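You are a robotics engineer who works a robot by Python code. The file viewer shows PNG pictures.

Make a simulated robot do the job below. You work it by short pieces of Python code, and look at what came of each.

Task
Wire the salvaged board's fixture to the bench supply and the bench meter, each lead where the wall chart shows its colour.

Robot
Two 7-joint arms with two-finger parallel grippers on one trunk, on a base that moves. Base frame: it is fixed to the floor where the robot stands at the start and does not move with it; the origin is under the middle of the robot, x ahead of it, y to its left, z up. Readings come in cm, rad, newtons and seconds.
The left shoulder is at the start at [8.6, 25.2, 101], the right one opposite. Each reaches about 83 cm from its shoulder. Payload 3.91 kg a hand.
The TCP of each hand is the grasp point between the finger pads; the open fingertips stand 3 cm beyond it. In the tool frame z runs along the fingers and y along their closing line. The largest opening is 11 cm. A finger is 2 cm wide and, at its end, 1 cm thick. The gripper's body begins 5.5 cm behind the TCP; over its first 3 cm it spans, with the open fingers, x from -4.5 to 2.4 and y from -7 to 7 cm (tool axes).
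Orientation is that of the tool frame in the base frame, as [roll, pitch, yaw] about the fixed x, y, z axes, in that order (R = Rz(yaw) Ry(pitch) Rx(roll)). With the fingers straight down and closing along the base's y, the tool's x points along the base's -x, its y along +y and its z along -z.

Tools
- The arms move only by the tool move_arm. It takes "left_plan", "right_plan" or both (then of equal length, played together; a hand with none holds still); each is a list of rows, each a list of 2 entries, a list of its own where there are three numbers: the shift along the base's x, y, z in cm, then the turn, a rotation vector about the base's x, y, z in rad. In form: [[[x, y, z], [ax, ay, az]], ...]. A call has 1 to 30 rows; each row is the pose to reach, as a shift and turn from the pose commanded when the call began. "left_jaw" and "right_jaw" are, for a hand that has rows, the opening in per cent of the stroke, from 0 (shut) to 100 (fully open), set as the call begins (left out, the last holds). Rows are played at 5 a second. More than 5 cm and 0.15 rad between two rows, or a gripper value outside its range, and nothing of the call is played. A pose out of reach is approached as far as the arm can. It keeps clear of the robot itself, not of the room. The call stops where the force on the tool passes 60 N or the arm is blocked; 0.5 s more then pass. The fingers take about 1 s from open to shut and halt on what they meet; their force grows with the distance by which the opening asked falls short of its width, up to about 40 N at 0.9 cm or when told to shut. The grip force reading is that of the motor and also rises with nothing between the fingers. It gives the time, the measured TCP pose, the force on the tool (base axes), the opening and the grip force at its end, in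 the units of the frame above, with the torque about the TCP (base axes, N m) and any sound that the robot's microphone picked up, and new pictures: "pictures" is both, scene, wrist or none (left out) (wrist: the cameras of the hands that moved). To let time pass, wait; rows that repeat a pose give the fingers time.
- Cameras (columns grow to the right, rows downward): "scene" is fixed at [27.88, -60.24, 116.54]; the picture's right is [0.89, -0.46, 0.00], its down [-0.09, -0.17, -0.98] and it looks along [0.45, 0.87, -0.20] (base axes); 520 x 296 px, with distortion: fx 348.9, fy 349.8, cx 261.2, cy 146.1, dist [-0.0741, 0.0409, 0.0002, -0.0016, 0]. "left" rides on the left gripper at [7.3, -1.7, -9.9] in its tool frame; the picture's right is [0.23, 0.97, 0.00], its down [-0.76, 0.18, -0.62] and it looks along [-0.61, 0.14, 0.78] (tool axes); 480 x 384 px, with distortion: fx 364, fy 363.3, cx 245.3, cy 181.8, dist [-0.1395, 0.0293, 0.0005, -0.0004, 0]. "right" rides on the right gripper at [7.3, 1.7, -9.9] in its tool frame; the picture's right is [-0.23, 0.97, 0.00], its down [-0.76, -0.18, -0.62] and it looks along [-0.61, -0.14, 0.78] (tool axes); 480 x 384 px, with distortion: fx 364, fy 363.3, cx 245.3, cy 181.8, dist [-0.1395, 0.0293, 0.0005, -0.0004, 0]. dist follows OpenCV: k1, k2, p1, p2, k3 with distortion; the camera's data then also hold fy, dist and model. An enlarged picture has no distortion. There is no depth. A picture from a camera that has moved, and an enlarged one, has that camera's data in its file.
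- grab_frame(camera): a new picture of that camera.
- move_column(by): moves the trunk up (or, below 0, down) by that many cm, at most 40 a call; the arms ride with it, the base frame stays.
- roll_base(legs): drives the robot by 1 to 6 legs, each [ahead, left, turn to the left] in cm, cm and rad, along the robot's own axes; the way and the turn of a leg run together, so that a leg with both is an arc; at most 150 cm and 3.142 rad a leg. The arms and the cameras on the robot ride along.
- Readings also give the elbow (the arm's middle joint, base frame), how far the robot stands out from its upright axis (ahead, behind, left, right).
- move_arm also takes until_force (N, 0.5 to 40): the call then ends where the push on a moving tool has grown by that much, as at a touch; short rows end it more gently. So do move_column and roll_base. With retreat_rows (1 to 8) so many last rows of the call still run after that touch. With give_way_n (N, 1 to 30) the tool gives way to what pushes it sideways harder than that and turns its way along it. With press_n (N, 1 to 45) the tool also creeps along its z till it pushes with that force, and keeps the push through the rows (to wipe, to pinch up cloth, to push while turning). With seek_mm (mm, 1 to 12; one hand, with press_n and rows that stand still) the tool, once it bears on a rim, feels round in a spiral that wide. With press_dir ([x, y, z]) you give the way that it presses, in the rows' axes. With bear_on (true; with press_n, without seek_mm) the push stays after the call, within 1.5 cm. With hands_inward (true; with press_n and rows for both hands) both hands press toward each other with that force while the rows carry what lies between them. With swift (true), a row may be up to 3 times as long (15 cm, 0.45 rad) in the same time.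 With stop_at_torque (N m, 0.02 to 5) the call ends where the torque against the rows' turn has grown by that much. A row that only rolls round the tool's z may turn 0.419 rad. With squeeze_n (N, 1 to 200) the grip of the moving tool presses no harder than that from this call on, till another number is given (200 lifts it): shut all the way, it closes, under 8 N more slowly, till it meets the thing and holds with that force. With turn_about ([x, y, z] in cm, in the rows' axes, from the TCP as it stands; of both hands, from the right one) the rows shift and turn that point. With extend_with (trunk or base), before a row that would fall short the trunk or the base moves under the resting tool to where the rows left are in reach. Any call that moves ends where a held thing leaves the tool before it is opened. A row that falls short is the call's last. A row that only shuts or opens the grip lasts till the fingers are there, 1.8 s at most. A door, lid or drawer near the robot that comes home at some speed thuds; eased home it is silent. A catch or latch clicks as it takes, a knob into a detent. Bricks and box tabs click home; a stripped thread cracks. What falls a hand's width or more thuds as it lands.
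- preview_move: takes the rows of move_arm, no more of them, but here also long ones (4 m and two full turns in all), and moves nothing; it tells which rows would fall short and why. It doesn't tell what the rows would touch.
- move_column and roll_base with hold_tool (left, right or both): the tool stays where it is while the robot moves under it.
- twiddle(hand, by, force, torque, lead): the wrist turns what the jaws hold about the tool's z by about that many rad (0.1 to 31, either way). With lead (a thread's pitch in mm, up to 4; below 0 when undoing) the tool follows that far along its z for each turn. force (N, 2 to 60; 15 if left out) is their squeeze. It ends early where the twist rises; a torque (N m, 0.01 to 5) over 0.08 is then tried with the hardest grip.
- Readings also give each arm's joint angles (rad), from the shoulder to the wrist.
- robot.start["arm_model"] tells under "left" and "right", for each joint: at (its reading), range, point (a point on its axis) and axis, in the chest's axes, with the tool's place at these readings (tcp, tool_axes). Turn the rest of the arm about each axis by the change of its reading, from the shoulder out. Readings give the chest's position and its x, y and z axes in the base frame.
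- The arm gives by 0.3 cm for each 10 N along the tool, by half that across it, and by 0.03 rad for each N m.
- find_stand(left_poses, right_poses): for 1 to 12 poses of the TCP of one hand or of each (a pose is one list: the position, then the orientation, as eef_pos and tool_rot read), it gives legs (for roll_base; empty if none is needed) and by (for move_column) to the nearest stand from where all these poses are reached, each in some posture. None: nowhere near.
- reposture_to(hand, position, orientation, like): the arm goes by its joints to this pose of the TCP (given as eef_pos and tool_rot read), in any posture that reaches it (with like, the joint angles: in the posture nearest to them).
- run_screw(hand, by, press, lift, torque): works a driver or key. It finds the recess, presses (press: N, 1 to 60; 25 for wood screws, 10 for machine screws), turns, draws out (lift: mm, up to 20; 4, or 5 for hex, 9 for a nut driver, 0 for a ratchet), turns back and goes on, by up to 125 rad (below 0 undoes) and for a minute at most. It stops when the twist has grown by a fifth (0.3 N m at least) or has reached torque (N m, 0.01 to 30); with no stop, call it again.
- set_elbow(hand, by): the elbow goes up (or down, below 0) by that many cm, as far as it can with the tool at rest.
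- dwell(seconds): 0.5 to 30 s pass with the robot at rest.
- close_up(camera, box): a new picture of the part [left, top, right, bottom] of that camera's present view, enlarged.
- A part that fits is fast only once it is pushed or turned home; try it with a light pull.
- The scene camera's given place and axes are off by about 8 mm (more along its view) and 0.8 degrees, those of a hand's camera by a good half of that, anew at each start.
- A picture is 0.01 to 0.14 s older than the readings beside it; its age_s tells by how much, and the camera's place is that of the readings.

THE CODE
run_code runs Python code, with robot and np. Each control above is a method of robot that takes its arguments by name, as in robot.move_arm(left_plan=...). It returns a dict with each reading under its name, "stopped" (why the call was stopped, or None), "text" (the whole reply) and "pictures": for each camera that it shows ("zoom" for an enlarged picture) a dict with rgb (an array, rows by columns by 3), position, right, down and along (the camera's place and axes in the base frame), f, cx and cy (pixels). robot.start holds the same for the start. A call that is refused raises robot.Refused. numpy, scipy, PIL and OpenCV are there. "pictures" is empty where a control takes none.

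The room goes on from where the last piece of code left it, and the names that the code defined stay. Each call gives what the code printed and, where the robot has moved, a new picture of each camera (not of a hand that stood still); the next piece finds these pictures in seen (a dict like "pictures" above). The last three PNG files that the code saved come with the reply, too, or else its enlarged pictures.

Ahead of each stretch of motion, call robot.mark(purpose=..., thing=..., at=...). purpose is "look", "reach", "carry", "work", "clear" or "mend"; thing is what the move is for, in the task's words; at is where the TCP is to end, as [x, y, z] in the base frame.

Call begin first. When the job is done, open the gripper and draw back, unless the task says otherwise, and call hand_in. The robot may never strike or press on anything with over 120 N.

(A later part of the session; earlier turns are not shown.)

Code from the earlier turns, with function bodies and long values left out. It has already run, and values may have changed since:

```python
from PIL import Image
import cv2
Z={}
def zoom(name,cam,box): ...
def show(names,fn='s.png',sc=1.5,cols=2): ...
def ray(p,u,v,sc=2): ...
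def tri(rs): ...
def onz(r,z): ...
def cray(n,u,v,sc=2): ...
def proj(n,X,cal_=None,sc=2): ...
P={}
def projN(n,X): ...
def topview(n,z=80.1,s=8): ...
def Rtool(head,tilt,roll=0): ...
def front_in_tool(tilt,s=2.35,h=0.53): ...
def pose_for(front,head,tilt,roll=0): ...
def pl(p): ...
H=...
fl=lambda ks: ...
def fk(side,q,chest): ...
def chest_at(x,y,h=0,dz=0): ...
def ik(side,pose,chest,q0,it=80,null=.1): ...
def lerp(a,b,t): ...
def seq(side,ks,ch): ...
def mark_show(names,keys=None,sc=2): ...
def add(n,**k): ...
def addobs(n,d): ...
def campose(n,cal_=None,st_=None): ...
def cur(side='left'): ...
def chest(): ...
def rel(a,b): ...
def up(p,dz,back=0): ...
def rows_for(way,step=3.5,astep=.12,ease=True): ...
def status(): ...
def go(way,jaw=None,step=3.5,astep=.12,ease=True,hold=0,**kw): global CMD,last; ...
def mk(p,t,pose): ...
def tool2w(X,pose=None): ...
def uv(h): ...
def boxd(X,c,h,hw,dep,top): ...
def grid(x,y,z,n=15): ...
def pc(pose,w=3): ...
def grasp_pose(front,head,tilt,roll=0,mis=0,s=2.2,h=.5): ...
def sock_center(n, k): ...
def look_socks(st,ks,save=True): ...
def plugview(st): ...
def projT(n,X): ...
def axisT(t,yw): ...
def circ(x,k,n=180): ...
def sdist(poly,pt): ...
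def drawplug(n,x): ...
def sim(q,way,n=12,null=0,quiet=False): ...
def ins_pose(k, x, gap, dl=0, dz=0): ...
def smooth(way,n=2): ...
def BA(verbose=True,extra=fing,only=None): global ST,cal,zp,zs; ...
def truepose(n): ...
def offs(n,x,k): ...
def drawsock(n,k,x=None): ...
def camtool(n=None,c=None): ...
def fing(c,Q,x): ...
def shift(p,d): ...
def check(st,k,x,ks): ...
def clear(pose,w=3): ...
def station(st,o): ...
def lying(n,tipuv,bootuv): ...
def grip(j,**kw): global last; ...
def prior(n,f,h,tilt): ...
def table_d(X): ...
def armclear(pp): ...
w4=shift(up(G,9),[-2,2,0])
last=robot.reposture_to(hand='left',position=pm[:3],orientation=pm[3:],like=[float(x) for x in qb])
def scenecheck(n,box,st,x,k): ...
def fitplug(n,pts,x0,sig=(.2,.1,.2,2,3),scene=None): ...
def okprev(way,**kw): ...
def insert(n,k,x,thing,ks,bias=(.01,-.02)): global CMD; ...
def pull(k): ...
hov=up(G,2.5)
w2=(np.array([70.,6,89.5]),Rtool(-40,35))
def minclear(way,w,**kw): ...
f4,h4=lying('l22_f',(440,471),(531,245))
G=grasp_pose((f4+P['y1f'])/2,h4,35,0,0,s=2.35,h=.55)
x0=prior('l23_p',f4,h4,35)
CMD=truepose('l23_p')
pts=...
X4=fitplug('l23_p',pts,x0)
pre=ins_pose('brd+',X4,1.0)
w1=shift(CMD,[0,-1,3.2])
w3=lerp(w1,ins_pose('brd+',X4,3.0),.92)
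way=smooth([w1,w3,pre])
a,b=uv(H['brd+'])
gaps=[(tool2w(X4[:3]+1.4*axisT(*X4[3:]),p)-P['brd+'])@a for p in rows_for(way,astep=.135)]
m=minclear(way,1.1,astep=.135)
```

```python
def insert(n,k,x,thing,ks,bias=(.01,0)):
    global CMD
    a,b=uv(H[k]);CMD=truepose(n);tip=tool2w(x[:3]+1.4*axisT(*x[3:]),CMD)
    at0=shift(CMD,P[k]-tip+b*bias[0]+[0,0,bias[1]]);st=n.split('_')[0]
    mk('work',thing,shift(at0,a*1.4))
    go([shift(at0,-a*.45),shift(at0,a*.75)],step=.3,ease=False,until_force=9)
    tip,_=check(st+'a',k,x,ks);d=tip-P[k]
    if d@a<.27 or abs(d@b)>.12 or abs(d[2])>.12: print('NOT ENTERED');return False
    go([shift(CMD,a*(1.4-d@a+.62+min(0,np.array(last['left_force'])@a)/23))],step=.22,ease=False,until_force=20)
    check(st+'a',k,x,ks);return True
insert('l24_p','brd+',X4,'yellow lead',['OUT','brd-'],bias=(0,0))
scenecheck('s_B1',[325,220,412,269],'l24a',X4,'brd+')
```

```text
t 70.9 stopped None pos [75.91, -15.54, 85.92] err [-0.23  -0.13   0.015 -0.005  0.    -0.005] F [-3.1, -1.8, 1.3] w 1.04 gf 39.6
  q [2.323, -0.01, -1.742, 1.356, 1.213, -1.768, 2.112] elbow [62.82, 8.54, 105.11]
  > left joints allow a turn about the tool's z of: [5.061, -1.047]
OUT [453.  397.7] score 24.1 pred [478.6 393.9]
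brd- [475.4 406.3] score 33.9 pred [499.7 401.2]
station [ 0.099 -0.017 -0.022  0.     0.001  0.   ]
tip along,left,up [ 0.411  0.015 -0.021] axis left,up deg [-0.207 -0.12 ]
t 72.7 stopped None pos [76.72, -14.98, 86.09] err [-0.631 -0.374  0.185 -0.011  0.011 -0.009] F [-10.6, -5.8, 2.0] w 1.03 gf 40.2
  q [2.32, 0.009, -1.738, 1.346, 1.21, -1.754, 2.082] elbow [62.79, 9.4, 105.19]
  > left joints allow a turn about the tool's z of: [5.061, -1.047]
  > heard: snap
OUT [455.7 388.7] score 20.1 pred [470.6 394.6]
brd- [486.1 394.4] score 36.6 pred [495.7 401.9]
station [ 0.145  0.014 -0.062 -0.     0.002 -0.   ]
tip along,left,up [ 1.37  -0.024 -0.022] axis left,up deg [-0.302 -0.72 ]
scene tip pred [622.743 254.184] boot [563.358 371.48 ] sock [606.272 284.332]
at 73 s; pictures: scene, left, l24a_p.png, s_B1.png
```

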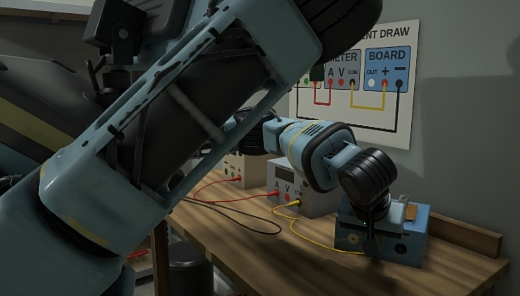

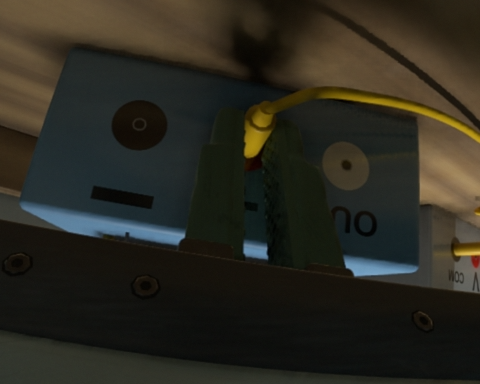

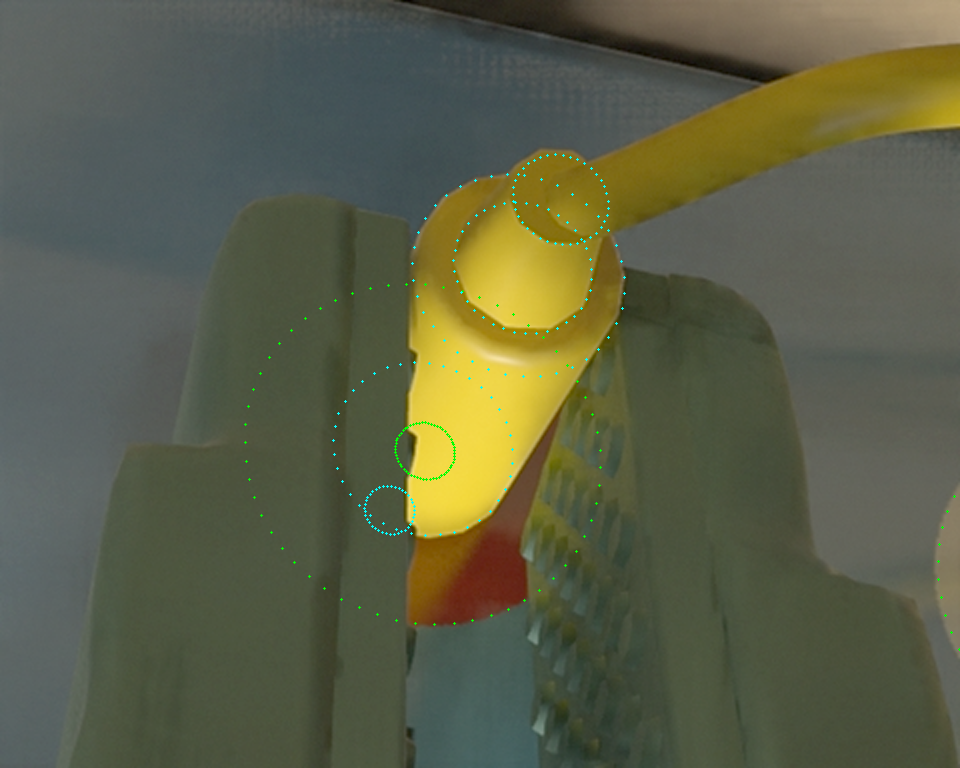

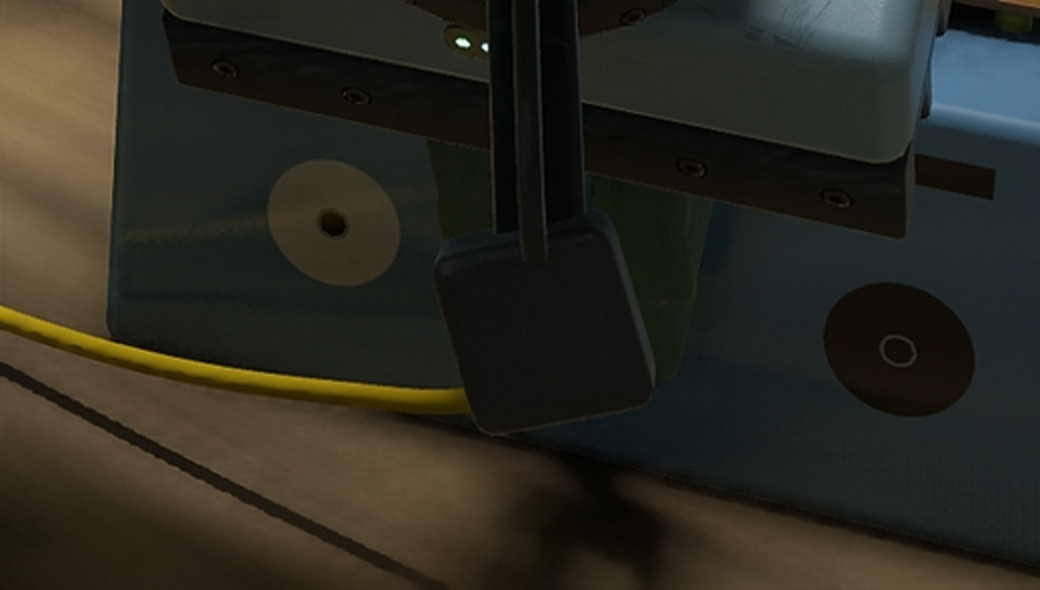

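```python
go([shift(CMD,-a*.88)],step=.35,ease=False);tip,_=check('l25','brd+',X4,['OUT','brd-'])
Fp=np.array(last['left_force'])@a;print('pull',Fp);assert (tip-P['brd+'])@a>1.28 and Fp>2
G=grasp_pose(P['k2f'],109,36,0,0,s=2.35,h=.55);hov=up(G,2.8)
w1=shift(CMD,-a*.8+[0,0,4]);w2=(np.array([69.,-4,91]),Rtool(36,36));w3=(np.array([66.5,26,91]),Rtool(62,36));w4=up(G,6.5)
way=smooth([w1,w2,w3,w4,hov])
qq=sim(last['left_joint angles'],[w1,w2,w3,w4,hov,G])
m=minclear(way,3,step=4.5);assert min(m.values())>.6
okprev(way+[G],step=4.5)
mk('clear','yellow lead',w1);grip(26)
mk('reach','black lead',hov);go(way,step=4.5)
zoom('l26_f','left',[165,0,405,192]);mark_show(['l26_f'],['k1tip','k1b','k2tip','k2b'])
zoom('s_all','scene',[230,165,440,284]);show(['s_all'],sc=2)
```

```text
t 73.5 stopped None pos [76.7, -15.02, 86.04] err [ 0.082  0.073  0.135 -0.005 -0.002 -0.006] F [2.1, -0.8, 0.5] w 1.03 gf 40.4
  q [2.318, 0.002, -1.738, 1.347, 1.201, -1.763, 2.093] elbow [62.99, 8.83, 104.92]
  > left joints allow a turn about the tool's z of: [5.061, -1.047]
OUT [442.9 392.9] score 18.1 pred [469.5 396.8]
brd- [468.3 392.5] score 35.5 pred [501.2 394.6]
station [ 0.116  0.006  0.03  -0.     0.001  0.001]
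tip along,left,up [ 1.345 -0.022 -0.005] axis left,up deg [-0.048 -0.078]
pull 1.3069259874511365
Traceback (most recent call last):
  File "code54", line 2, in <module>
    Fp=np.array(last['left_force'])@a;print('pull',Fp);assert (tip-P['brd+'])@a>1.28 and Fp>2
                                                              ^^^^^^^^^^^^^^^^^^^^^^^^^^^^^^^
AssertionError
at 73 s; pictures: scene, l25_p.png
```

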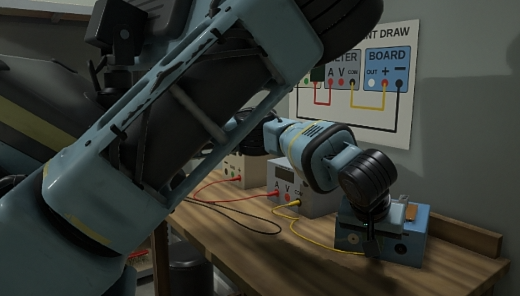

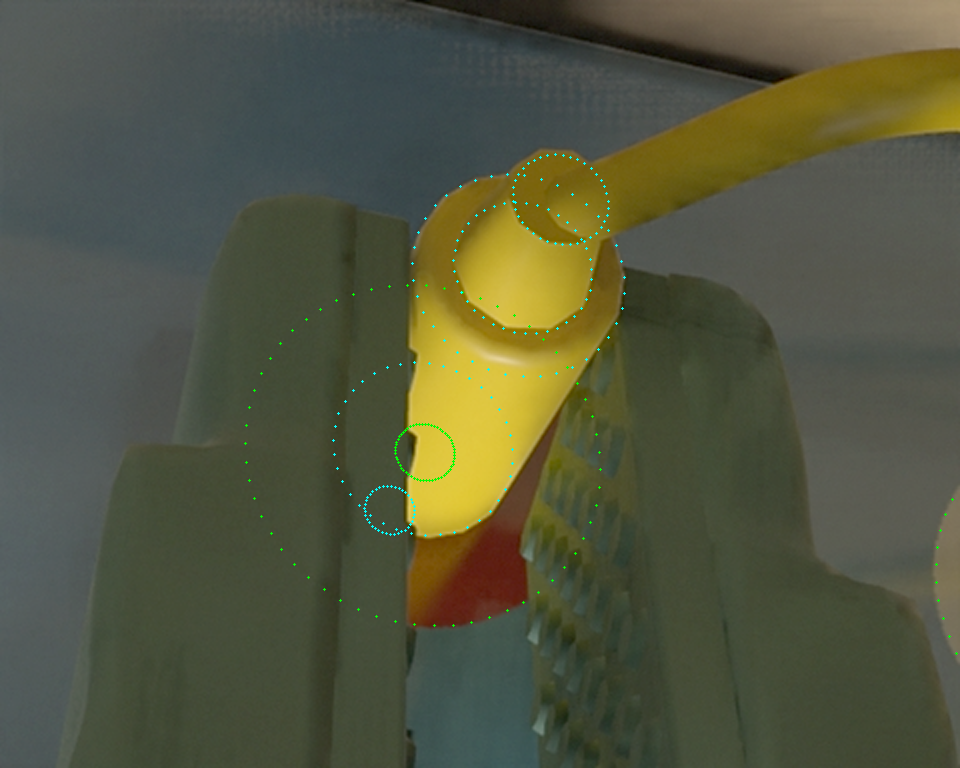

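```python
go([shift(CMD,-a*.2)],step=.35,ease=False);tip,_=check('l25','brd+',X4,['OUT','brd-'])
Fp=np.array(last['left_force'])@a;print('pull',Fp);assert (tip-P['brd+'])@a>1.28 and Fp>2.5
G=grasp_pose(P['k2f'],109,36,0,0,s=2.35,h=.55);hov=up(G,2.8)
w1=shift(CMD,-a*.8+[0,0,4]);w2=(np.array([69.,-4,91]),Rtool(36,36));w3=(np.array([66.5,26,91]),Rtool(62,36));w4=up(G,6.5)
way=smooth([w1,w2,w3,w4,hov])
qq=sim(last['left_joint angles'],[w1,w2,w3,w4,hov,G])
m=minclear(way,3,step=4.5);assert min(m.values())>.6
okprev(way+[G],step=4.5)
mk('clear','yellow lead',w1);grip(26)
mk('reach','black lead',hov);go(way,step=4.5)
zoom('l26_f','left',[165,0,405,192]);mark_show(['l26_f'],['k1tip','k1b','k2tip','k2b'])
zoom('s_all','scene',[230,165,440,284]);show(['s_all'],sc=2)
```

```text
t 73.8 stopped None pos [76.59, -15.08, 85.91] err [ 0.139  0.123  0.005 -0.004 -0.005 -0.004] F [5.9, 2.3, -0.1] w 1.03 gf 40.1
  q [2.318, 0.0, -1.74, 1.349, 1.196, -1.766, 2.098] elbow [62.99, 8.83, 104.92]
  > left joints allow a turn about the tool's z of: [5.061, -1.047]
OUT [490.8 385.9] score 23.6 pred [471.  391.8]
brd- [515.5 384.3] score 36.9 pred [495.3 394.9]
station [ 0.037  0.041  0.039 -0.001  0.001 -0.001]
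tip along,left,up [ 1.342 -0.023 -0.005] axis left,up deg [-0.137  0.317]
pull 6.187408064253662
[ 2.38 -0.02 -1.69  1.34  1.25 -1.82  2.08] 0.0 0.18 elbow [ 62.5   8.6 107. ] low 105.1
[ 2.42  0.33 -1.65  1.94  1.34 -1.96  2.35] 0.0 0.05 elbow [ 63.8  20.  108.2] low 107.1
[ 2.56  1.2  -1.79  2.34  1.3  -2.01  2.3 ] 0.018 0.0 elbow [ 50.8  45.2 105.7] low 105.7
[ 2.23  1.93 -1.47  2.13  1.11 -2.01  2.13] 0.101 0.0 elbow [ 28.8  51.9 100.7] low 99.1
[ 2.09  1.94 -1.49  2.14  1.1  -1.94  2.21] 0.0 0.06 elbow [ 28.5  51.8 102.1] low 101.4
[ 2.06  1.94 -1.57  2.14  1.07 -1.87  2.26] 0.0 0.14 elbow [ 28.7  51.8 102.1] low 102.1
{'sup': 8.0, 'met': 8.1, 'brd': 6.7, 'fing': 1.2, 'knob': 9.1, 'body': 7.8, 'tips': 2.8}
left hand would fall short: row 13, 14, 15, 16, 17, 18, 19, 20 (row 13: joint 1, 6 at its end (1 is at the shoulder); short by 1.1 cm and 0.035 rad; another posture of the arm reaches the last pose; with extend_with the robot looks for a place from which the rows are in reach)
Traceback (most recent call last):
  File "code55", line 8, in <module>
    okprev(way+[G],step=4.5)
    ~~~~~~^^^^^^^^^^^^^^^^^^
  File "code46", line 18, in okprev
    t=robot.preview_move(left_plan=[rel(CMD,p) for p in rows_for(way,**kw)])['text'];print(t);assert t.startswith('every row')
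                                                                                                     ~~~~~~~~~~~~^^^^^^^^^^^^^
AssertionError
at 74 s; pictures: scene, l25_p.png
```

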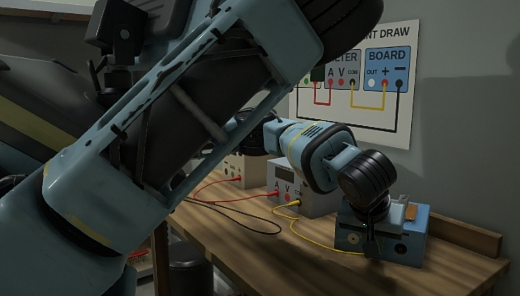

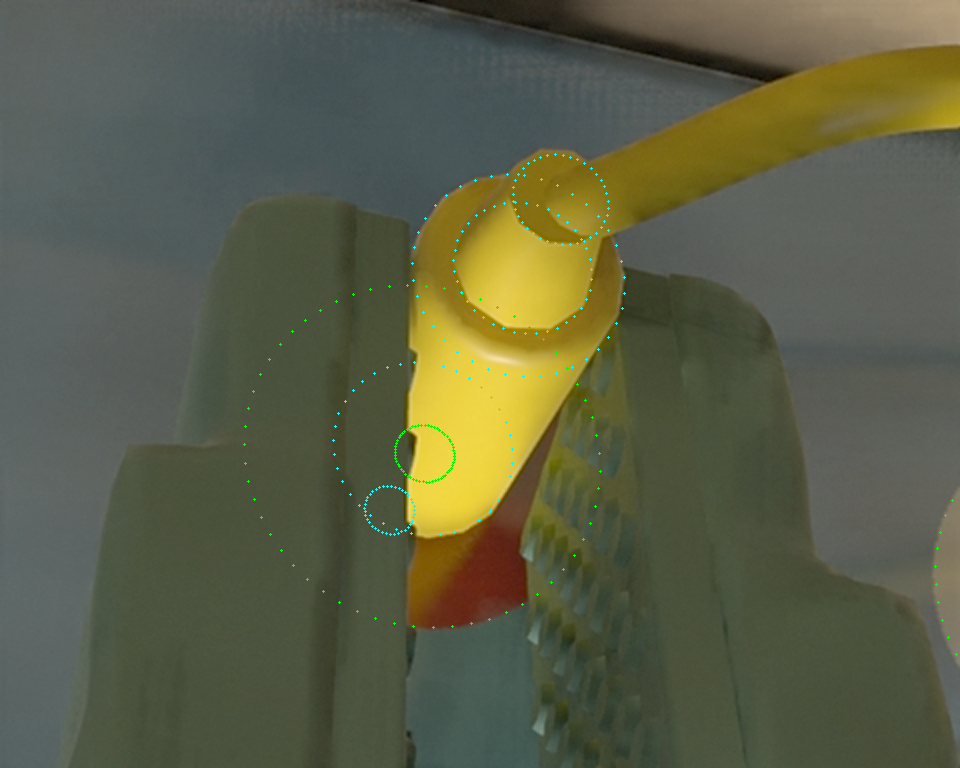

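```python
for tilt,h3,h35,z in[(36,25,45,89.5),(33,15,40,89),(36,10,30,89)]:
    G=grasp_pose(P['k2f'],109,tilt,0,0,s=2.35,h=.55);hov=up(G,2.5)
    w2=(np.array([70.,-4,90]),Rtool(28,35));w3=(np.array([67,26,90]),Rtool(h3,33));w35=(np.array([60,46,z]),Rtool(h35,33));w4=(G[0]+[.5,-.5,4],Rtool(100,tilt))
    way=smooth([w1,w2,w3,w35,w4,hov]);print(tilt,h3,h35,len(rows_for(way,step=4.5,astep=.135)))
    qq=sim(last['left_joint angles'],[w1,w2,w3,w35,w4,hov,G])
    print(robot.preview_move(left_plan=[rel(CMD,p) for p in rows_for(way+[G],step=4.5,astep=.135)])['text'])
    print(robot.preview_move(left_plan=[rel(CMD,p) for p in [w1,w2,w3,w35,w4,hov,G,hov,w4,w35,w3,w2,up(grasp_pose(P['brd-'],33.6,tilt),2,5),grasp_pose(P['brd-'],33.6,tilt)]])['text'])
```

```text
36 25 45 24
[ 2.38 -0.02 -1.69  1.34  1.25 -1.82  2.08] 0.0 0.18 elbow [ 62.5   8.6 107. ] low 105.1
[ 2.41  0.37 -1.67  1.97  1.28 -1.86  2.21] 0.0 0.14 elbow [ 63.7  21.5 107.8] low 107.1
[ 2.5   1.45 -1.7   2.46  1.16 -1.69  1.59] 0.0 0.05 elbow [ 44.2  49.2 102.8] low 102.8
[ 2.53  2.04 -1.63  2.37  1.08 -1.68  1.21] 0.0 0.15 elbow [25.9 51.2 96.7] low 96.7
[ 2.46  1.97 -1.71  2.2   0.98 -2.01  1.99] 0.04 0.0 elbow [27.9 51.6 97.8] low 96.8
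[ 2.31  1.94 -1.66  2.14  1.04 -2.01  2.17] 0.009 0.0 elbow [28.5 51.8 99.5] low 98.1
[ 2.29  1.94 -1.73  2.14  1.02 -1.95  2.21] 0.0 0.06 elbow [28.5 51.8 99.6] low 99.6
every row is in reach
every row is in reach
33 15 40 25
[ 2.38 -0.02 -1.69  1.34  1.25 -1.82  2.08] 0.0 0.18 elbow [ 62.5   8.6 107. ] low 105.1
[ 2.41  0.37 -1.67  1.97  1.28 -1.86  2.21] 0.0 0.14 elbow [ 63.7  21.5 107.8] low 107.1
[ 2.5   1.52 -1.69  2.47  1.17 -1.58  1.39] 0.0 0.04 elbow [ 42.1  50.1 102.1] low 102.1
[ 2.51  2.07 -1.63  2.37  1.09 -1.61  1.12] 0.0 0.14 elbow [24.8 51.  96.5] low 96.5
[ 2.48  1.99 -1.7   2.18  1.02 -2.01  1.97] 0.025 0.0 elbow [27.5 51.6 97.5] low 96.6
[ 2.38  1.96 -1.69  2.13  1.06 -2.01  2.14] 0.006 0.0 elbow [28.  51.7 98.7] low 97.7
[ 2.36  1.97 -1.76  2.12  1.04 -1.94  2.17] 0.0 0.07 elbow [27.8 51.7 98.7] low 98.7
every row is in reach
every row is in reach
36 10 30 26
[ 2.38 -0.02 -1.69  1.34  1.25 -1.82  2.08] 0.0 0.18 elbow [ 62.5   8.6 107. ] low 105.1
[ 2.41  0.37 -1.67  1.97  1.28 -1.86  2.21] 0.0 0.14 elbow [ 63.7  21.5 107.8] low 107.1
[ 2.5   1.56 -1.69  2.47  1.18 -1.53  1.28] 0.0 0.04 elbow [ 41.1  50.4 101.8] low 101.8
[ 2.52  2.13 -1.62  2.36  1.15 -1.51  0.91] 0.0 0.16 elbow [23.2 50.6 96. ] low 96.0
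[ 2.46  1.97 -1.71  2.2   0.98 -2.01  1.99] 0.041 0.0 elbow [27.9 51.6 97.8] low 96.1
[ 2.31  1.94 -1.66  2.14  1.04 -2.01  2.17] 0.009 0.0 elbow [28.5 51.8 99.5] low 98.1
[ 2.29  1.94 -1.73  2.14  1.02 -1.95  2.21] 0.0 0.06 elbow [28.5 51.8 99.6] low 99.6
every row is in reach
every row is in reach
at 74 s; pictures: scene
```

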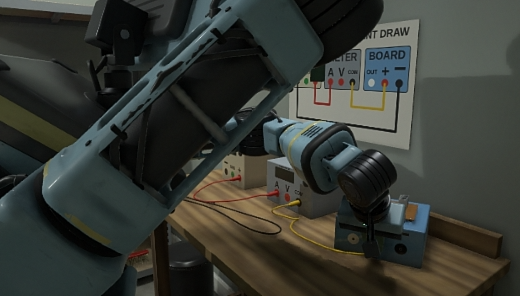

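```python
tilt=34
G=grasp_pose(P['k2f'],109,tilt,0,-4,s=2.35,h=.55);hov=up(G,2.5)
w2=(np.array([70.,-4,90]),Rtool(30,35));w3=(np.array([67.5,26,90]),Rtool(30,33));w35=(np.array([60,46,89.3]),Rtool(50,33));w4=(G[0]+[.5,-.5,4],Rtool(97,tilt))
way=smooth([w1,w2,w3,w35,w4,hov])
m=minclear(way,3,step=4.5,astep=.135);assert min(m.values())>.6
okprev(way+[G],step=4.5,astep=.135)
mk('clear','yellow lead',w1);grip(26)
mk('reach','black lead',hov);go(way,step=4.5,astep=.135)
zoom('l26_f','left',[165,0,405,192]);mark_show(['l26_f'],['k1tip','k1b','k2tip','k2b'])
zoom('s_all','scene',[230,165,440,284]);show(['s_all'],sc=2)
```

```text
{'sup': 9.0, 'met': 8.8, 'brd': 6.2, 'fing': 0.7, 'knob': 9.7, 'body': 8.0, 'tips': 2.5}
every row is in reach
t 74.8 stopped None pos [76.64, -15.2, 85.93] err [ 0.189  0.003  0.025 -0.002 -0.006 -0.004] F [0.2, -0.2, 0.2] w 2.84 gf 0.1
  q [2.316, -0.003, -1.74, 1.346, 1.196, -1.766, 2.096] elbow [62.92, 9.02, 104.95]
  > left_mean force: [0.52, 0.12, -0.08]
  > left joints allow a turn about the tool's z of: [5.061, -1.047]
t 79.9 stopped None pos [54.07, 53.29, 85.54] err [-0.122 -0.037 -0.03  -0.003 -0.005 -0.002] F [-0.1, 0.0, 0.0] w 2.84 gf 0.0
  q [1.991, 1.988, -1.428, 2.162, 1.131, -1.841, 2.159] elbow [27.08, 51.71, 103.27]
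  > left joints allow a turn about the tool's z of: [5.236, -0.873]
l26_f k1tip 620.2 534.6
l26_f k1b 775.6 325.4
l26_f k2tip 338.5 483.9
l26_f k2b 402.9 254.3
at 80 s; pictures: scene, left, l26_f.png, s_all.png
```

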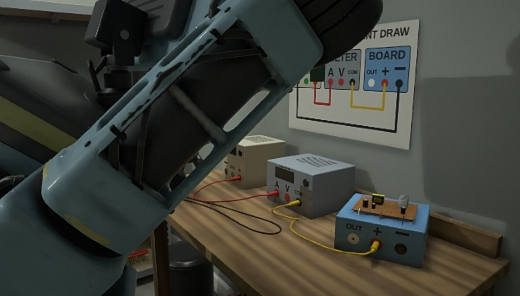

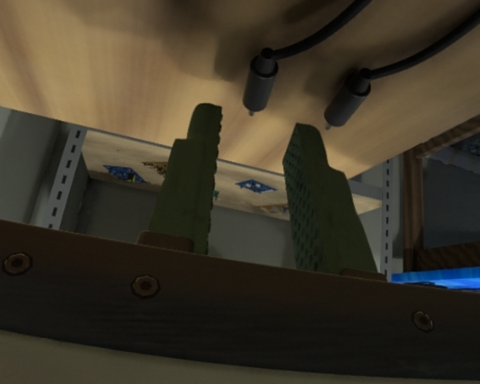

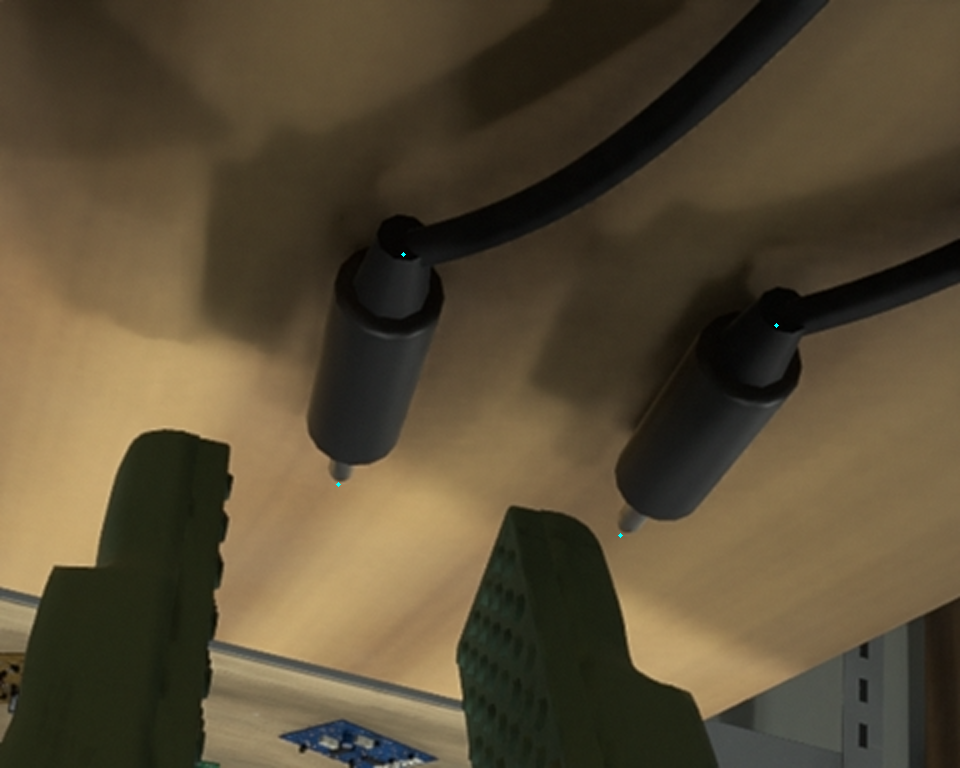

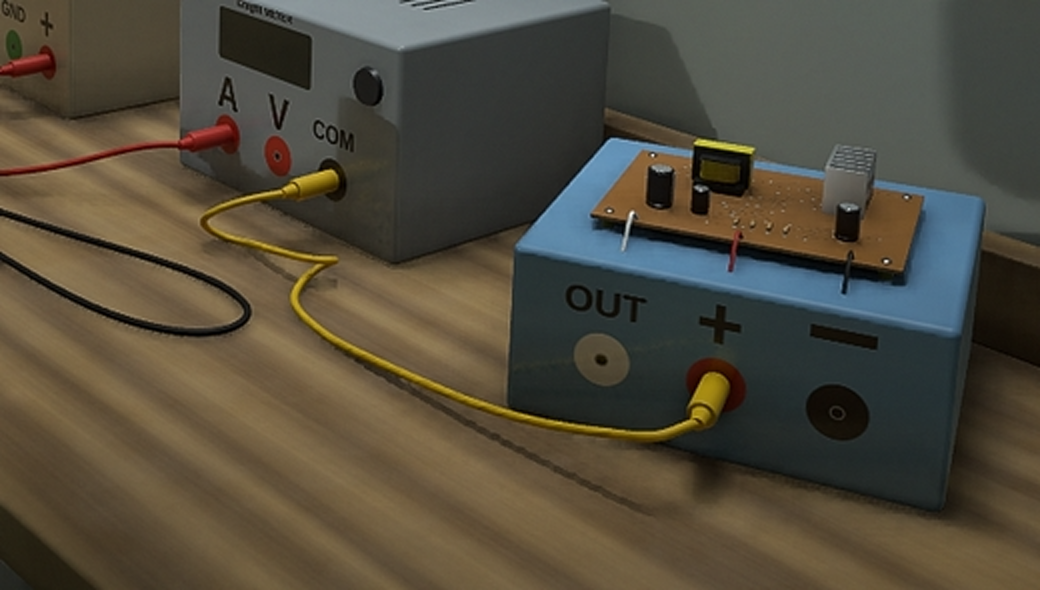

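```python
f5,h5=lying('l26_f',(340,476),(402,238));f6,h6=lying('l26_f',(627,527),(781,311));CMD=truepose('l26_f');print(P['k2f'])
G=grasp_pose(f5*.6+P['k2f']*.4,h5,34,0,-3,s=2.35,h=.55);print(pc(G,2.8))
mk('reach','black lead',G)
go([up(G,-.1)],step=.5,ease=False,until_force=2.5)
assert abs(cur()[0][2]-G[0][2])<.4
grip(0)
def plugview(st,g=.65):
    n=st+'_p';zoom(n,'left',[185,80,325,192])
    im=(255*(Z[n]['rgb']/255)**g).astype('u1');Image.fromarray(cv2.resize(im,None,fx=2,fy=2,interpolation=cv2.INTER_CUBIC)).save(n+'.png')
plugview('l27',.45);print(pc(truepose('l27_p')))
```

```text
len 4.99 head 109.6 front [53.336 56.131 80.573]
len 4.97 head 110.0 front [49.566 54.818 80.573]
[53.224 56.374 80.573]
{'sup': 11.11, 'met': 17.66, 'brd': 44.61, 'fing': 14.61, 'knob': 12.43, 'body': 5.55, 'tips': 0.05}
t 81.9 stopped stopped in row 6 (left hand): the force on the tool changed by as much as was asked; the commanded pose now lies on the row's line, as far along as the tool got pos [54.22, 53.34, 83.09] err [-0.087  0.144  0.12  -0.002 -0.003 -0.004] F [-0.5, -0.4, 0.8] w 2.84 gf 0.0
  q [1.904, 1.967, -1.456, 2.143, 1.119, -1.763, 2.234] elbow [28.0, 51.67, 104.15]
  > left joints allow a turn about the tool's z of: [5.236, -0.698]
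  > stopped in row 6 (left hand): the force on the tool changed by as much as was asked; the commanded pose now lies on the row's line, as far along as the tool got
t 82.5 stopped None pos [54.22, 53.33, 83.1] err [ 0.   -0.01  0.01  0.    0.    0.  ] F [0.2, 0.1, -0.2] w 1.03 gf 40.6
  q [1.904, 1.967, -1.456, 2.143, 1.119, -1.763, 2.234] elbow [28.0, 51.67, 104.15]
  > left_mean force: [0.12, 0.24, -0.21]
  > left joints allow a turn about the tool's z of: [5.236, -0.698]
{'sup': 11.19, 'met': 17.69, 'brd': 44.57, 'fing': 14.58, 'knob': 12.55, 'body': 5.5, 'tips': -0.03}
at 82 s; pictures: scene, left, l27_p.png
```

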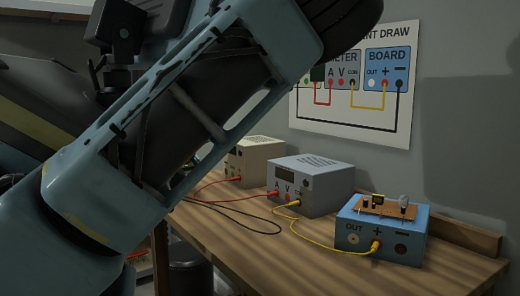

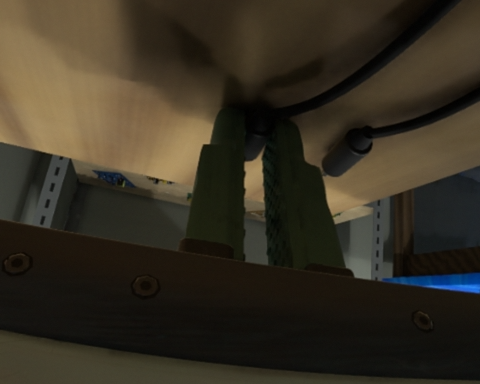

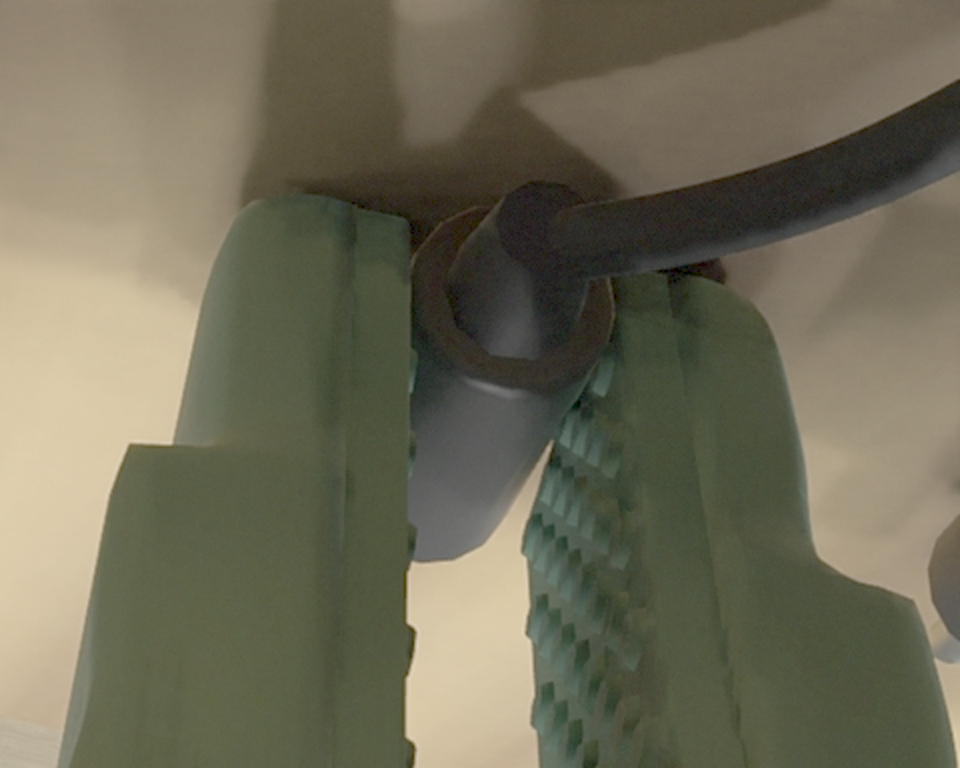

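```python
x0=prior('l27_p',f5,h5,34);print(x0);CMD=truepose('l27_p')
pts={'end':[(535,181),(508,194),(495,219),(502,247),(528,270),(565,184)],'base':[(447,285),(459,330),(493,355),(536,360),(572,336),(588,292)],'body':[(473,207),(441,224),(614,315),(610,280),(415,561),(450,560),(481,546),(540,458),(604,350)]}
X5=fitplug('l27_p',pts,x0);print(tool2w(X5[:3],CMD)[2]-zp, 's,h',Rtool(0,X5[3])@(X5[:3]-[1,0,3]))
zoom('s_rk','scene',[180,175,267,224]);show(['s_rk'],sc=2)
```

```text
[-1.274  0.     3.78  34.     0.   ]
plug [-1.259  0.008  3.794 35.377  1.34 ] tip [-2.4    0.041  4.604] res [ 0.1  0.1  0.1  0.7  0.4 -0.6 -0.5 -0.9 -0.9 -1.1 -1.4  1.1  0.3  0.2 -0.7 -0.6 -2.4  0.2  0.9  0.3 -0.1 -0.2  0.   0.3  0.8  0.7]
-0.021693887862383576 s,h [2.301 0.008 0.661]
at 82 s; pictures: s_rk.png
```

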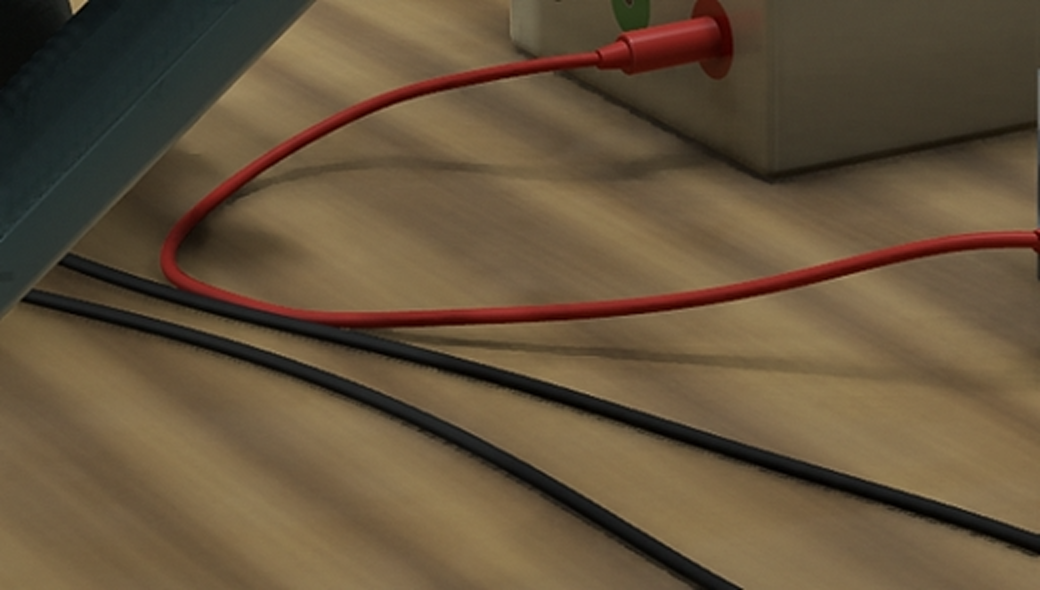

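```python
pre=ins_pose('brd-',X5,1.0)
w1=(CMD[0]+[.3,-.3,4],Rtool(98,34));w2=(np.array([60,45,90.5]),Rtool(50,33));w3=(np.array([67.2,26,92]),Rtool(30,33));w4=(np.array([66.5,0,91]),Rtool(25,34));w5=(np.array([68.,-18,89.5]),Rtool(28,35));w6=up(ins_pose('brd-',X5,4.5),1)
way=smooth([w1,w2,w3,w4,w5])
sim(last['left_joint angles'],[w1,w2,w3,w4,w5,w6,pre])
m=minclear(way+[w6,pre],1.1,step=4.2,astep=.135);assert min(m.values())>.6
okprev(way+[w6,pre,ins_pose('brd-',X5,-2)],step=4.2,astep=.135)
mk('carry','black lead',pre);go(way,step=4.2,astep=.135)
zoom('s_all','scene',[170,165,400,295]);show(['s_all'],sc=2)
```

```text
[ 1.93  2.01 -1.35  2.2   1.14 -1.8   2.07] 0.0 0.2 elbow [ 26.6  51.5 104.6] low 104.3
[ 2.    2.02 -1.24  2.38  1.17 -1.55  1.44] 0.0 0.13 elbow [ 26.1  51.4 104.3] low 104.3
[ 2.02  1.39 -1.12  2.43  1.18 -1.86  1.63] 0.0 0.09 elbow [ 46.1  48.3 100.9] low 100.9
[ 2.29  0.5  -1.49  2.18  1.25 -2.01  2.2 ] 0.006 0.0 elbow [ 63.5  25.6 104.6] low 99.9
[ 2.29 -0.05 -1.56  1.55  1.19 -1.96  2.19] 0.0 0.04 elbow [ 62.4   7.5 104.6] low 104.6
[ 2.25 -0.22 -1.63  1.1   1.11 -1.82  2.01] 0.0 0.18 elbow [ 60.2   2.3 103.1] low 103.1
[ 2.24 -0.17 -1.65  1.08  1.09 -1.77  1.96] 0.0 0.23 elbow [ 61.    3.8 102.6] low 102.6
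{'sup': 9.3, 'met': 10.0, 'brd': 7.3, 'fing': 3.0, 'knob': 10.1, 'body': 7.3, 'tips': 1.8}
every row is in reach
t 87.5 stopped None pos [67.92, -18.07, 89.63] err [-0.08  -0.07   0.13  -0.001  0.001  0.001] F [0.5, 0.8, -1.4] w 1.03 gf 39.7
  q [2.505, -0.07, -1.785, 1.552, 1.431, -1.74, 2.251] elbow [60.72, 7.0, 110.79]
  > left joints allow a turn about the tool's z of: [5.236, -0.698]
at 87 s; pictures: scene, left, s_all.png
```

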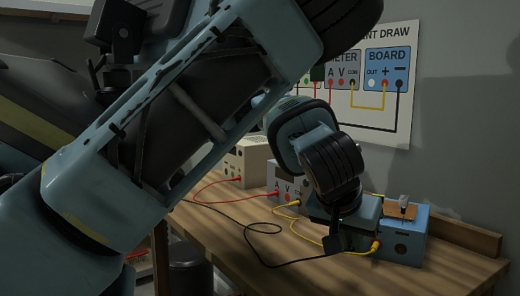

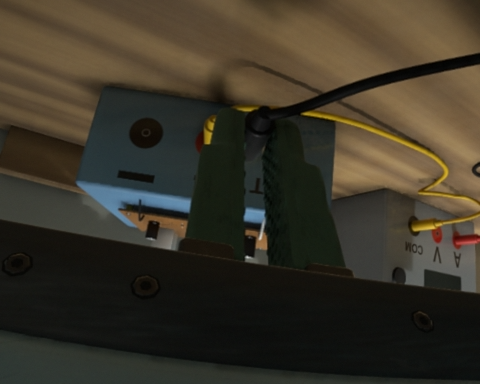

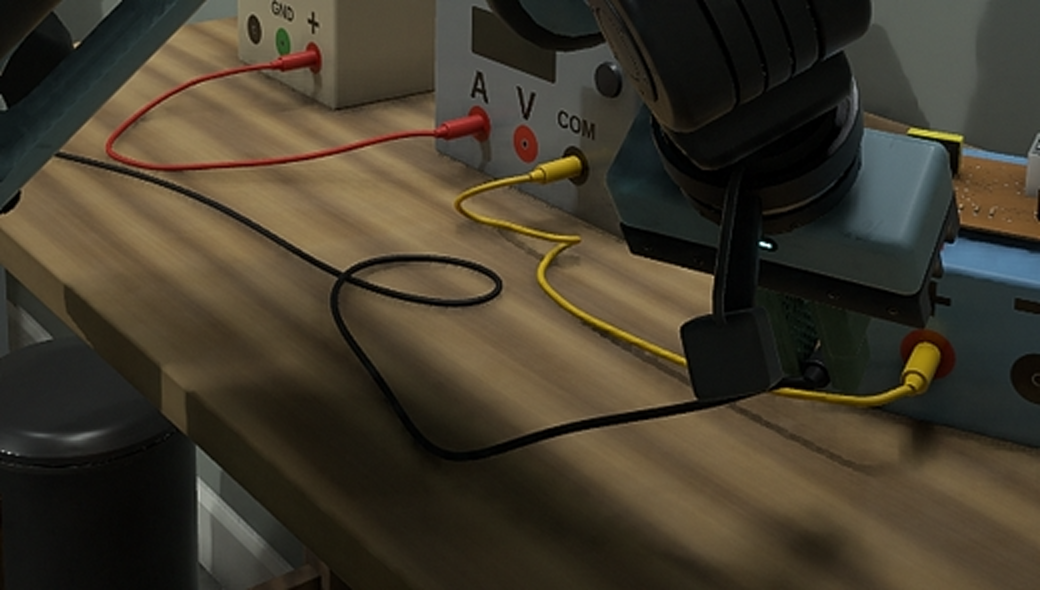

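```python
way=smooth([w6,pre]);okprev(way);mk('carry','black lead',pre);go(way)
tip,_=check('l28','brd-',X5,['OUT'])
plugview('l28x',.45)
scenecheck('s_B2',[345,225,432,274],'l28',X5,'brd-')
```

```text
every row is in reach
t 89.0 stopped None pos [77.03, -20.18, 86.1] err [-0.189  0.233  0.286  0.002  0.002  0.005] F [-1.1, -0.2, 0.2] w 1.03 gf 39.5
  q [2.365, -0.178, -1.827, 1.101, 1.304, -1.669, 2.018] elbow [60.57, 3.78, 106.01]
  > left joints allow a turn about the tool's z of: [1.222, -1.047]
OUT [436.6 378.4] score 20.3 pred [468.1 384.1]
station [ 0.115  0.023 -0.052 -0.     0.002  0.   ]
tip along,left,up [-1.015  0.333  0.117] axis left,up deg [ 0.333 -0.039]
scene tip pred [629.324 301.737] boot [586.518 437.462] sock [657.814 287.352]
at 89 s; pictures: scene, left, l28_p.png, l28x_p.png, s_B2.png
```

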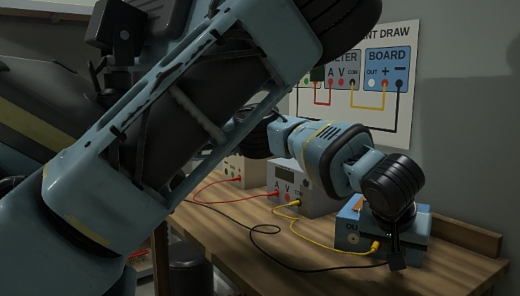

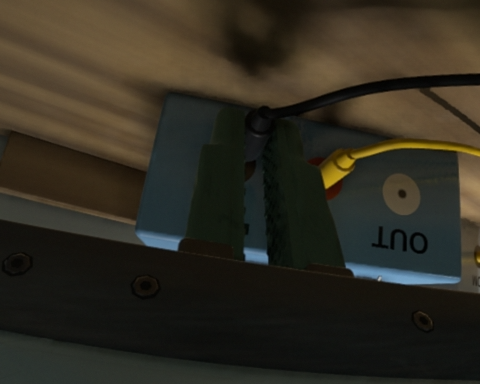

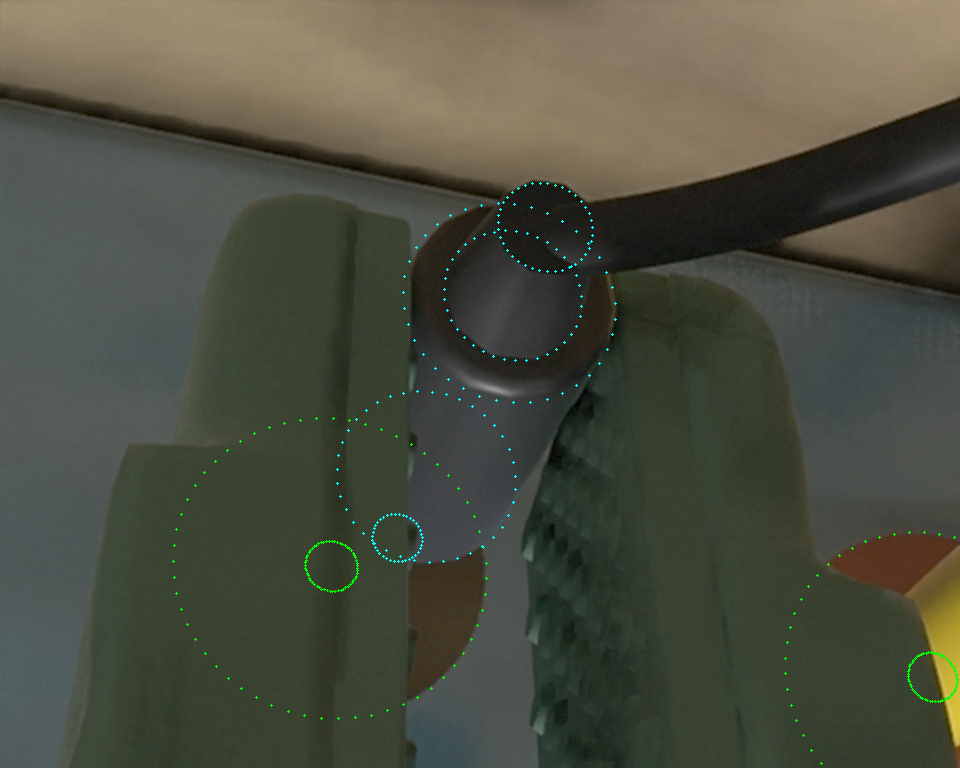

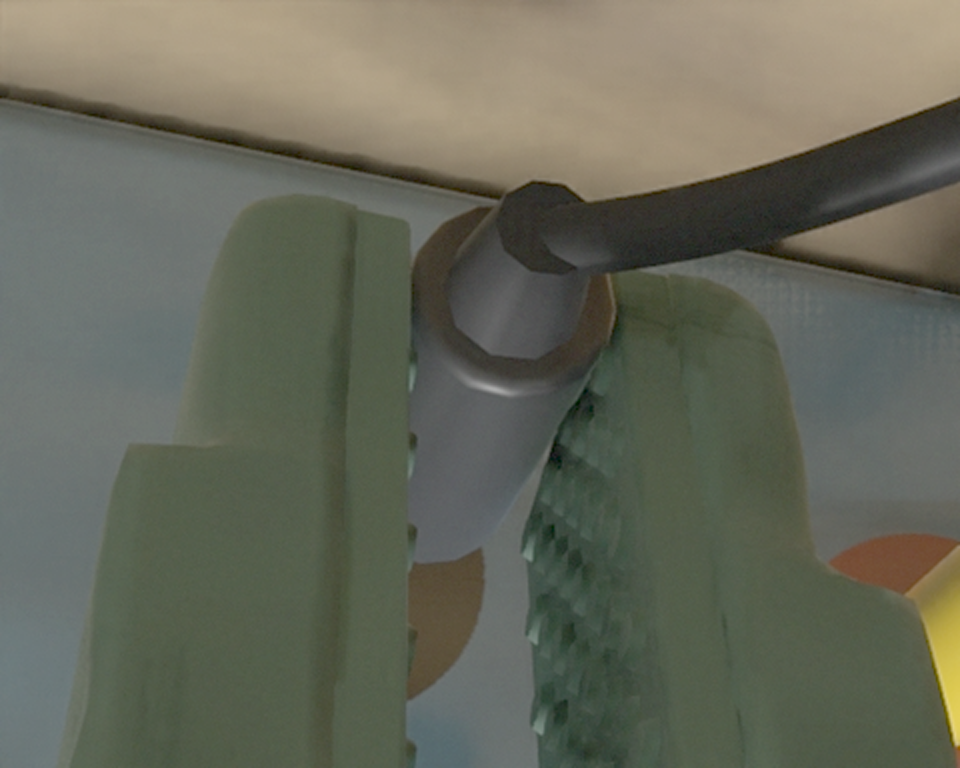

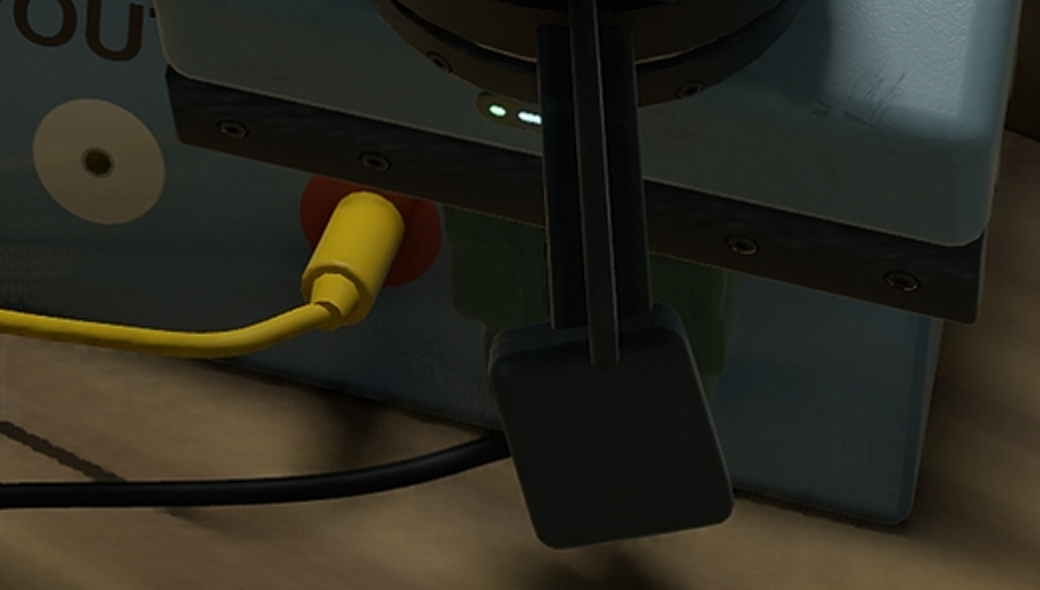

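```python
insert('l28_p','brd-',X5,'black lead',['OUT'],bias=(.01,-.02))
scenecheck('s_B2',[345,225,432,274],'l28a',X5,'brd-')
```

```text
t 90.9 stopped None pos [78.63, -19.43, 85.89] err [-0.062  0.036  0.093  0.001  0.     0.001] F [-3.3, 1.4, -0.2] w 1.03 gf 40.0
  q [2.351, -0.169, -1.829, 1.054, 1.29, -1.651, 1.97] elbow [60.74, 3.77, 105.45]
  > left joints allow a turn about the tool's z of: [2.094, -1.047]
OUT [446.7 380.9] score 21.2 pred [468.9 389.5]
station [ 0.075  0.036 -0.039 -0.001  0.001  0.   ]
tip along,left,up [ 0.673  0.012 -0.057] axis left,up deg [ 0.529 -0.119]
t 92.3 stopped None pos [79.33, -18.99, 85.95] err [-0.412 -0.222  0.153 -0.006  0.01  -0.002] F [-10.2, -4.4, 0.9] w 1.03 gf 39.6
  q [2.347, -0.155, -1.826, 1.049, 1.288, -1.641, 1.95] elbow [61.03, 4.27, 105.6]
  > left joints allow a turn about the tool's z of: [3.316, -1.047]
  > heard: snap
OUT [511.9 406.4] score 18.3 pred [497.8 388.7]
station [ 0.028 -0.039 -0.015  0.001  0.001 -0.   ]
tip along,left,up [ 1.364 -0.041 -0.013] axis left,up deg [ 0.271 -0.62 ]
scene tip pred [670.874 255.296] boot [631.954 381.086] sock [657.814 287.352]
at 92 s; pictures: scene, left, l28a_p.png, s_B2.png
```

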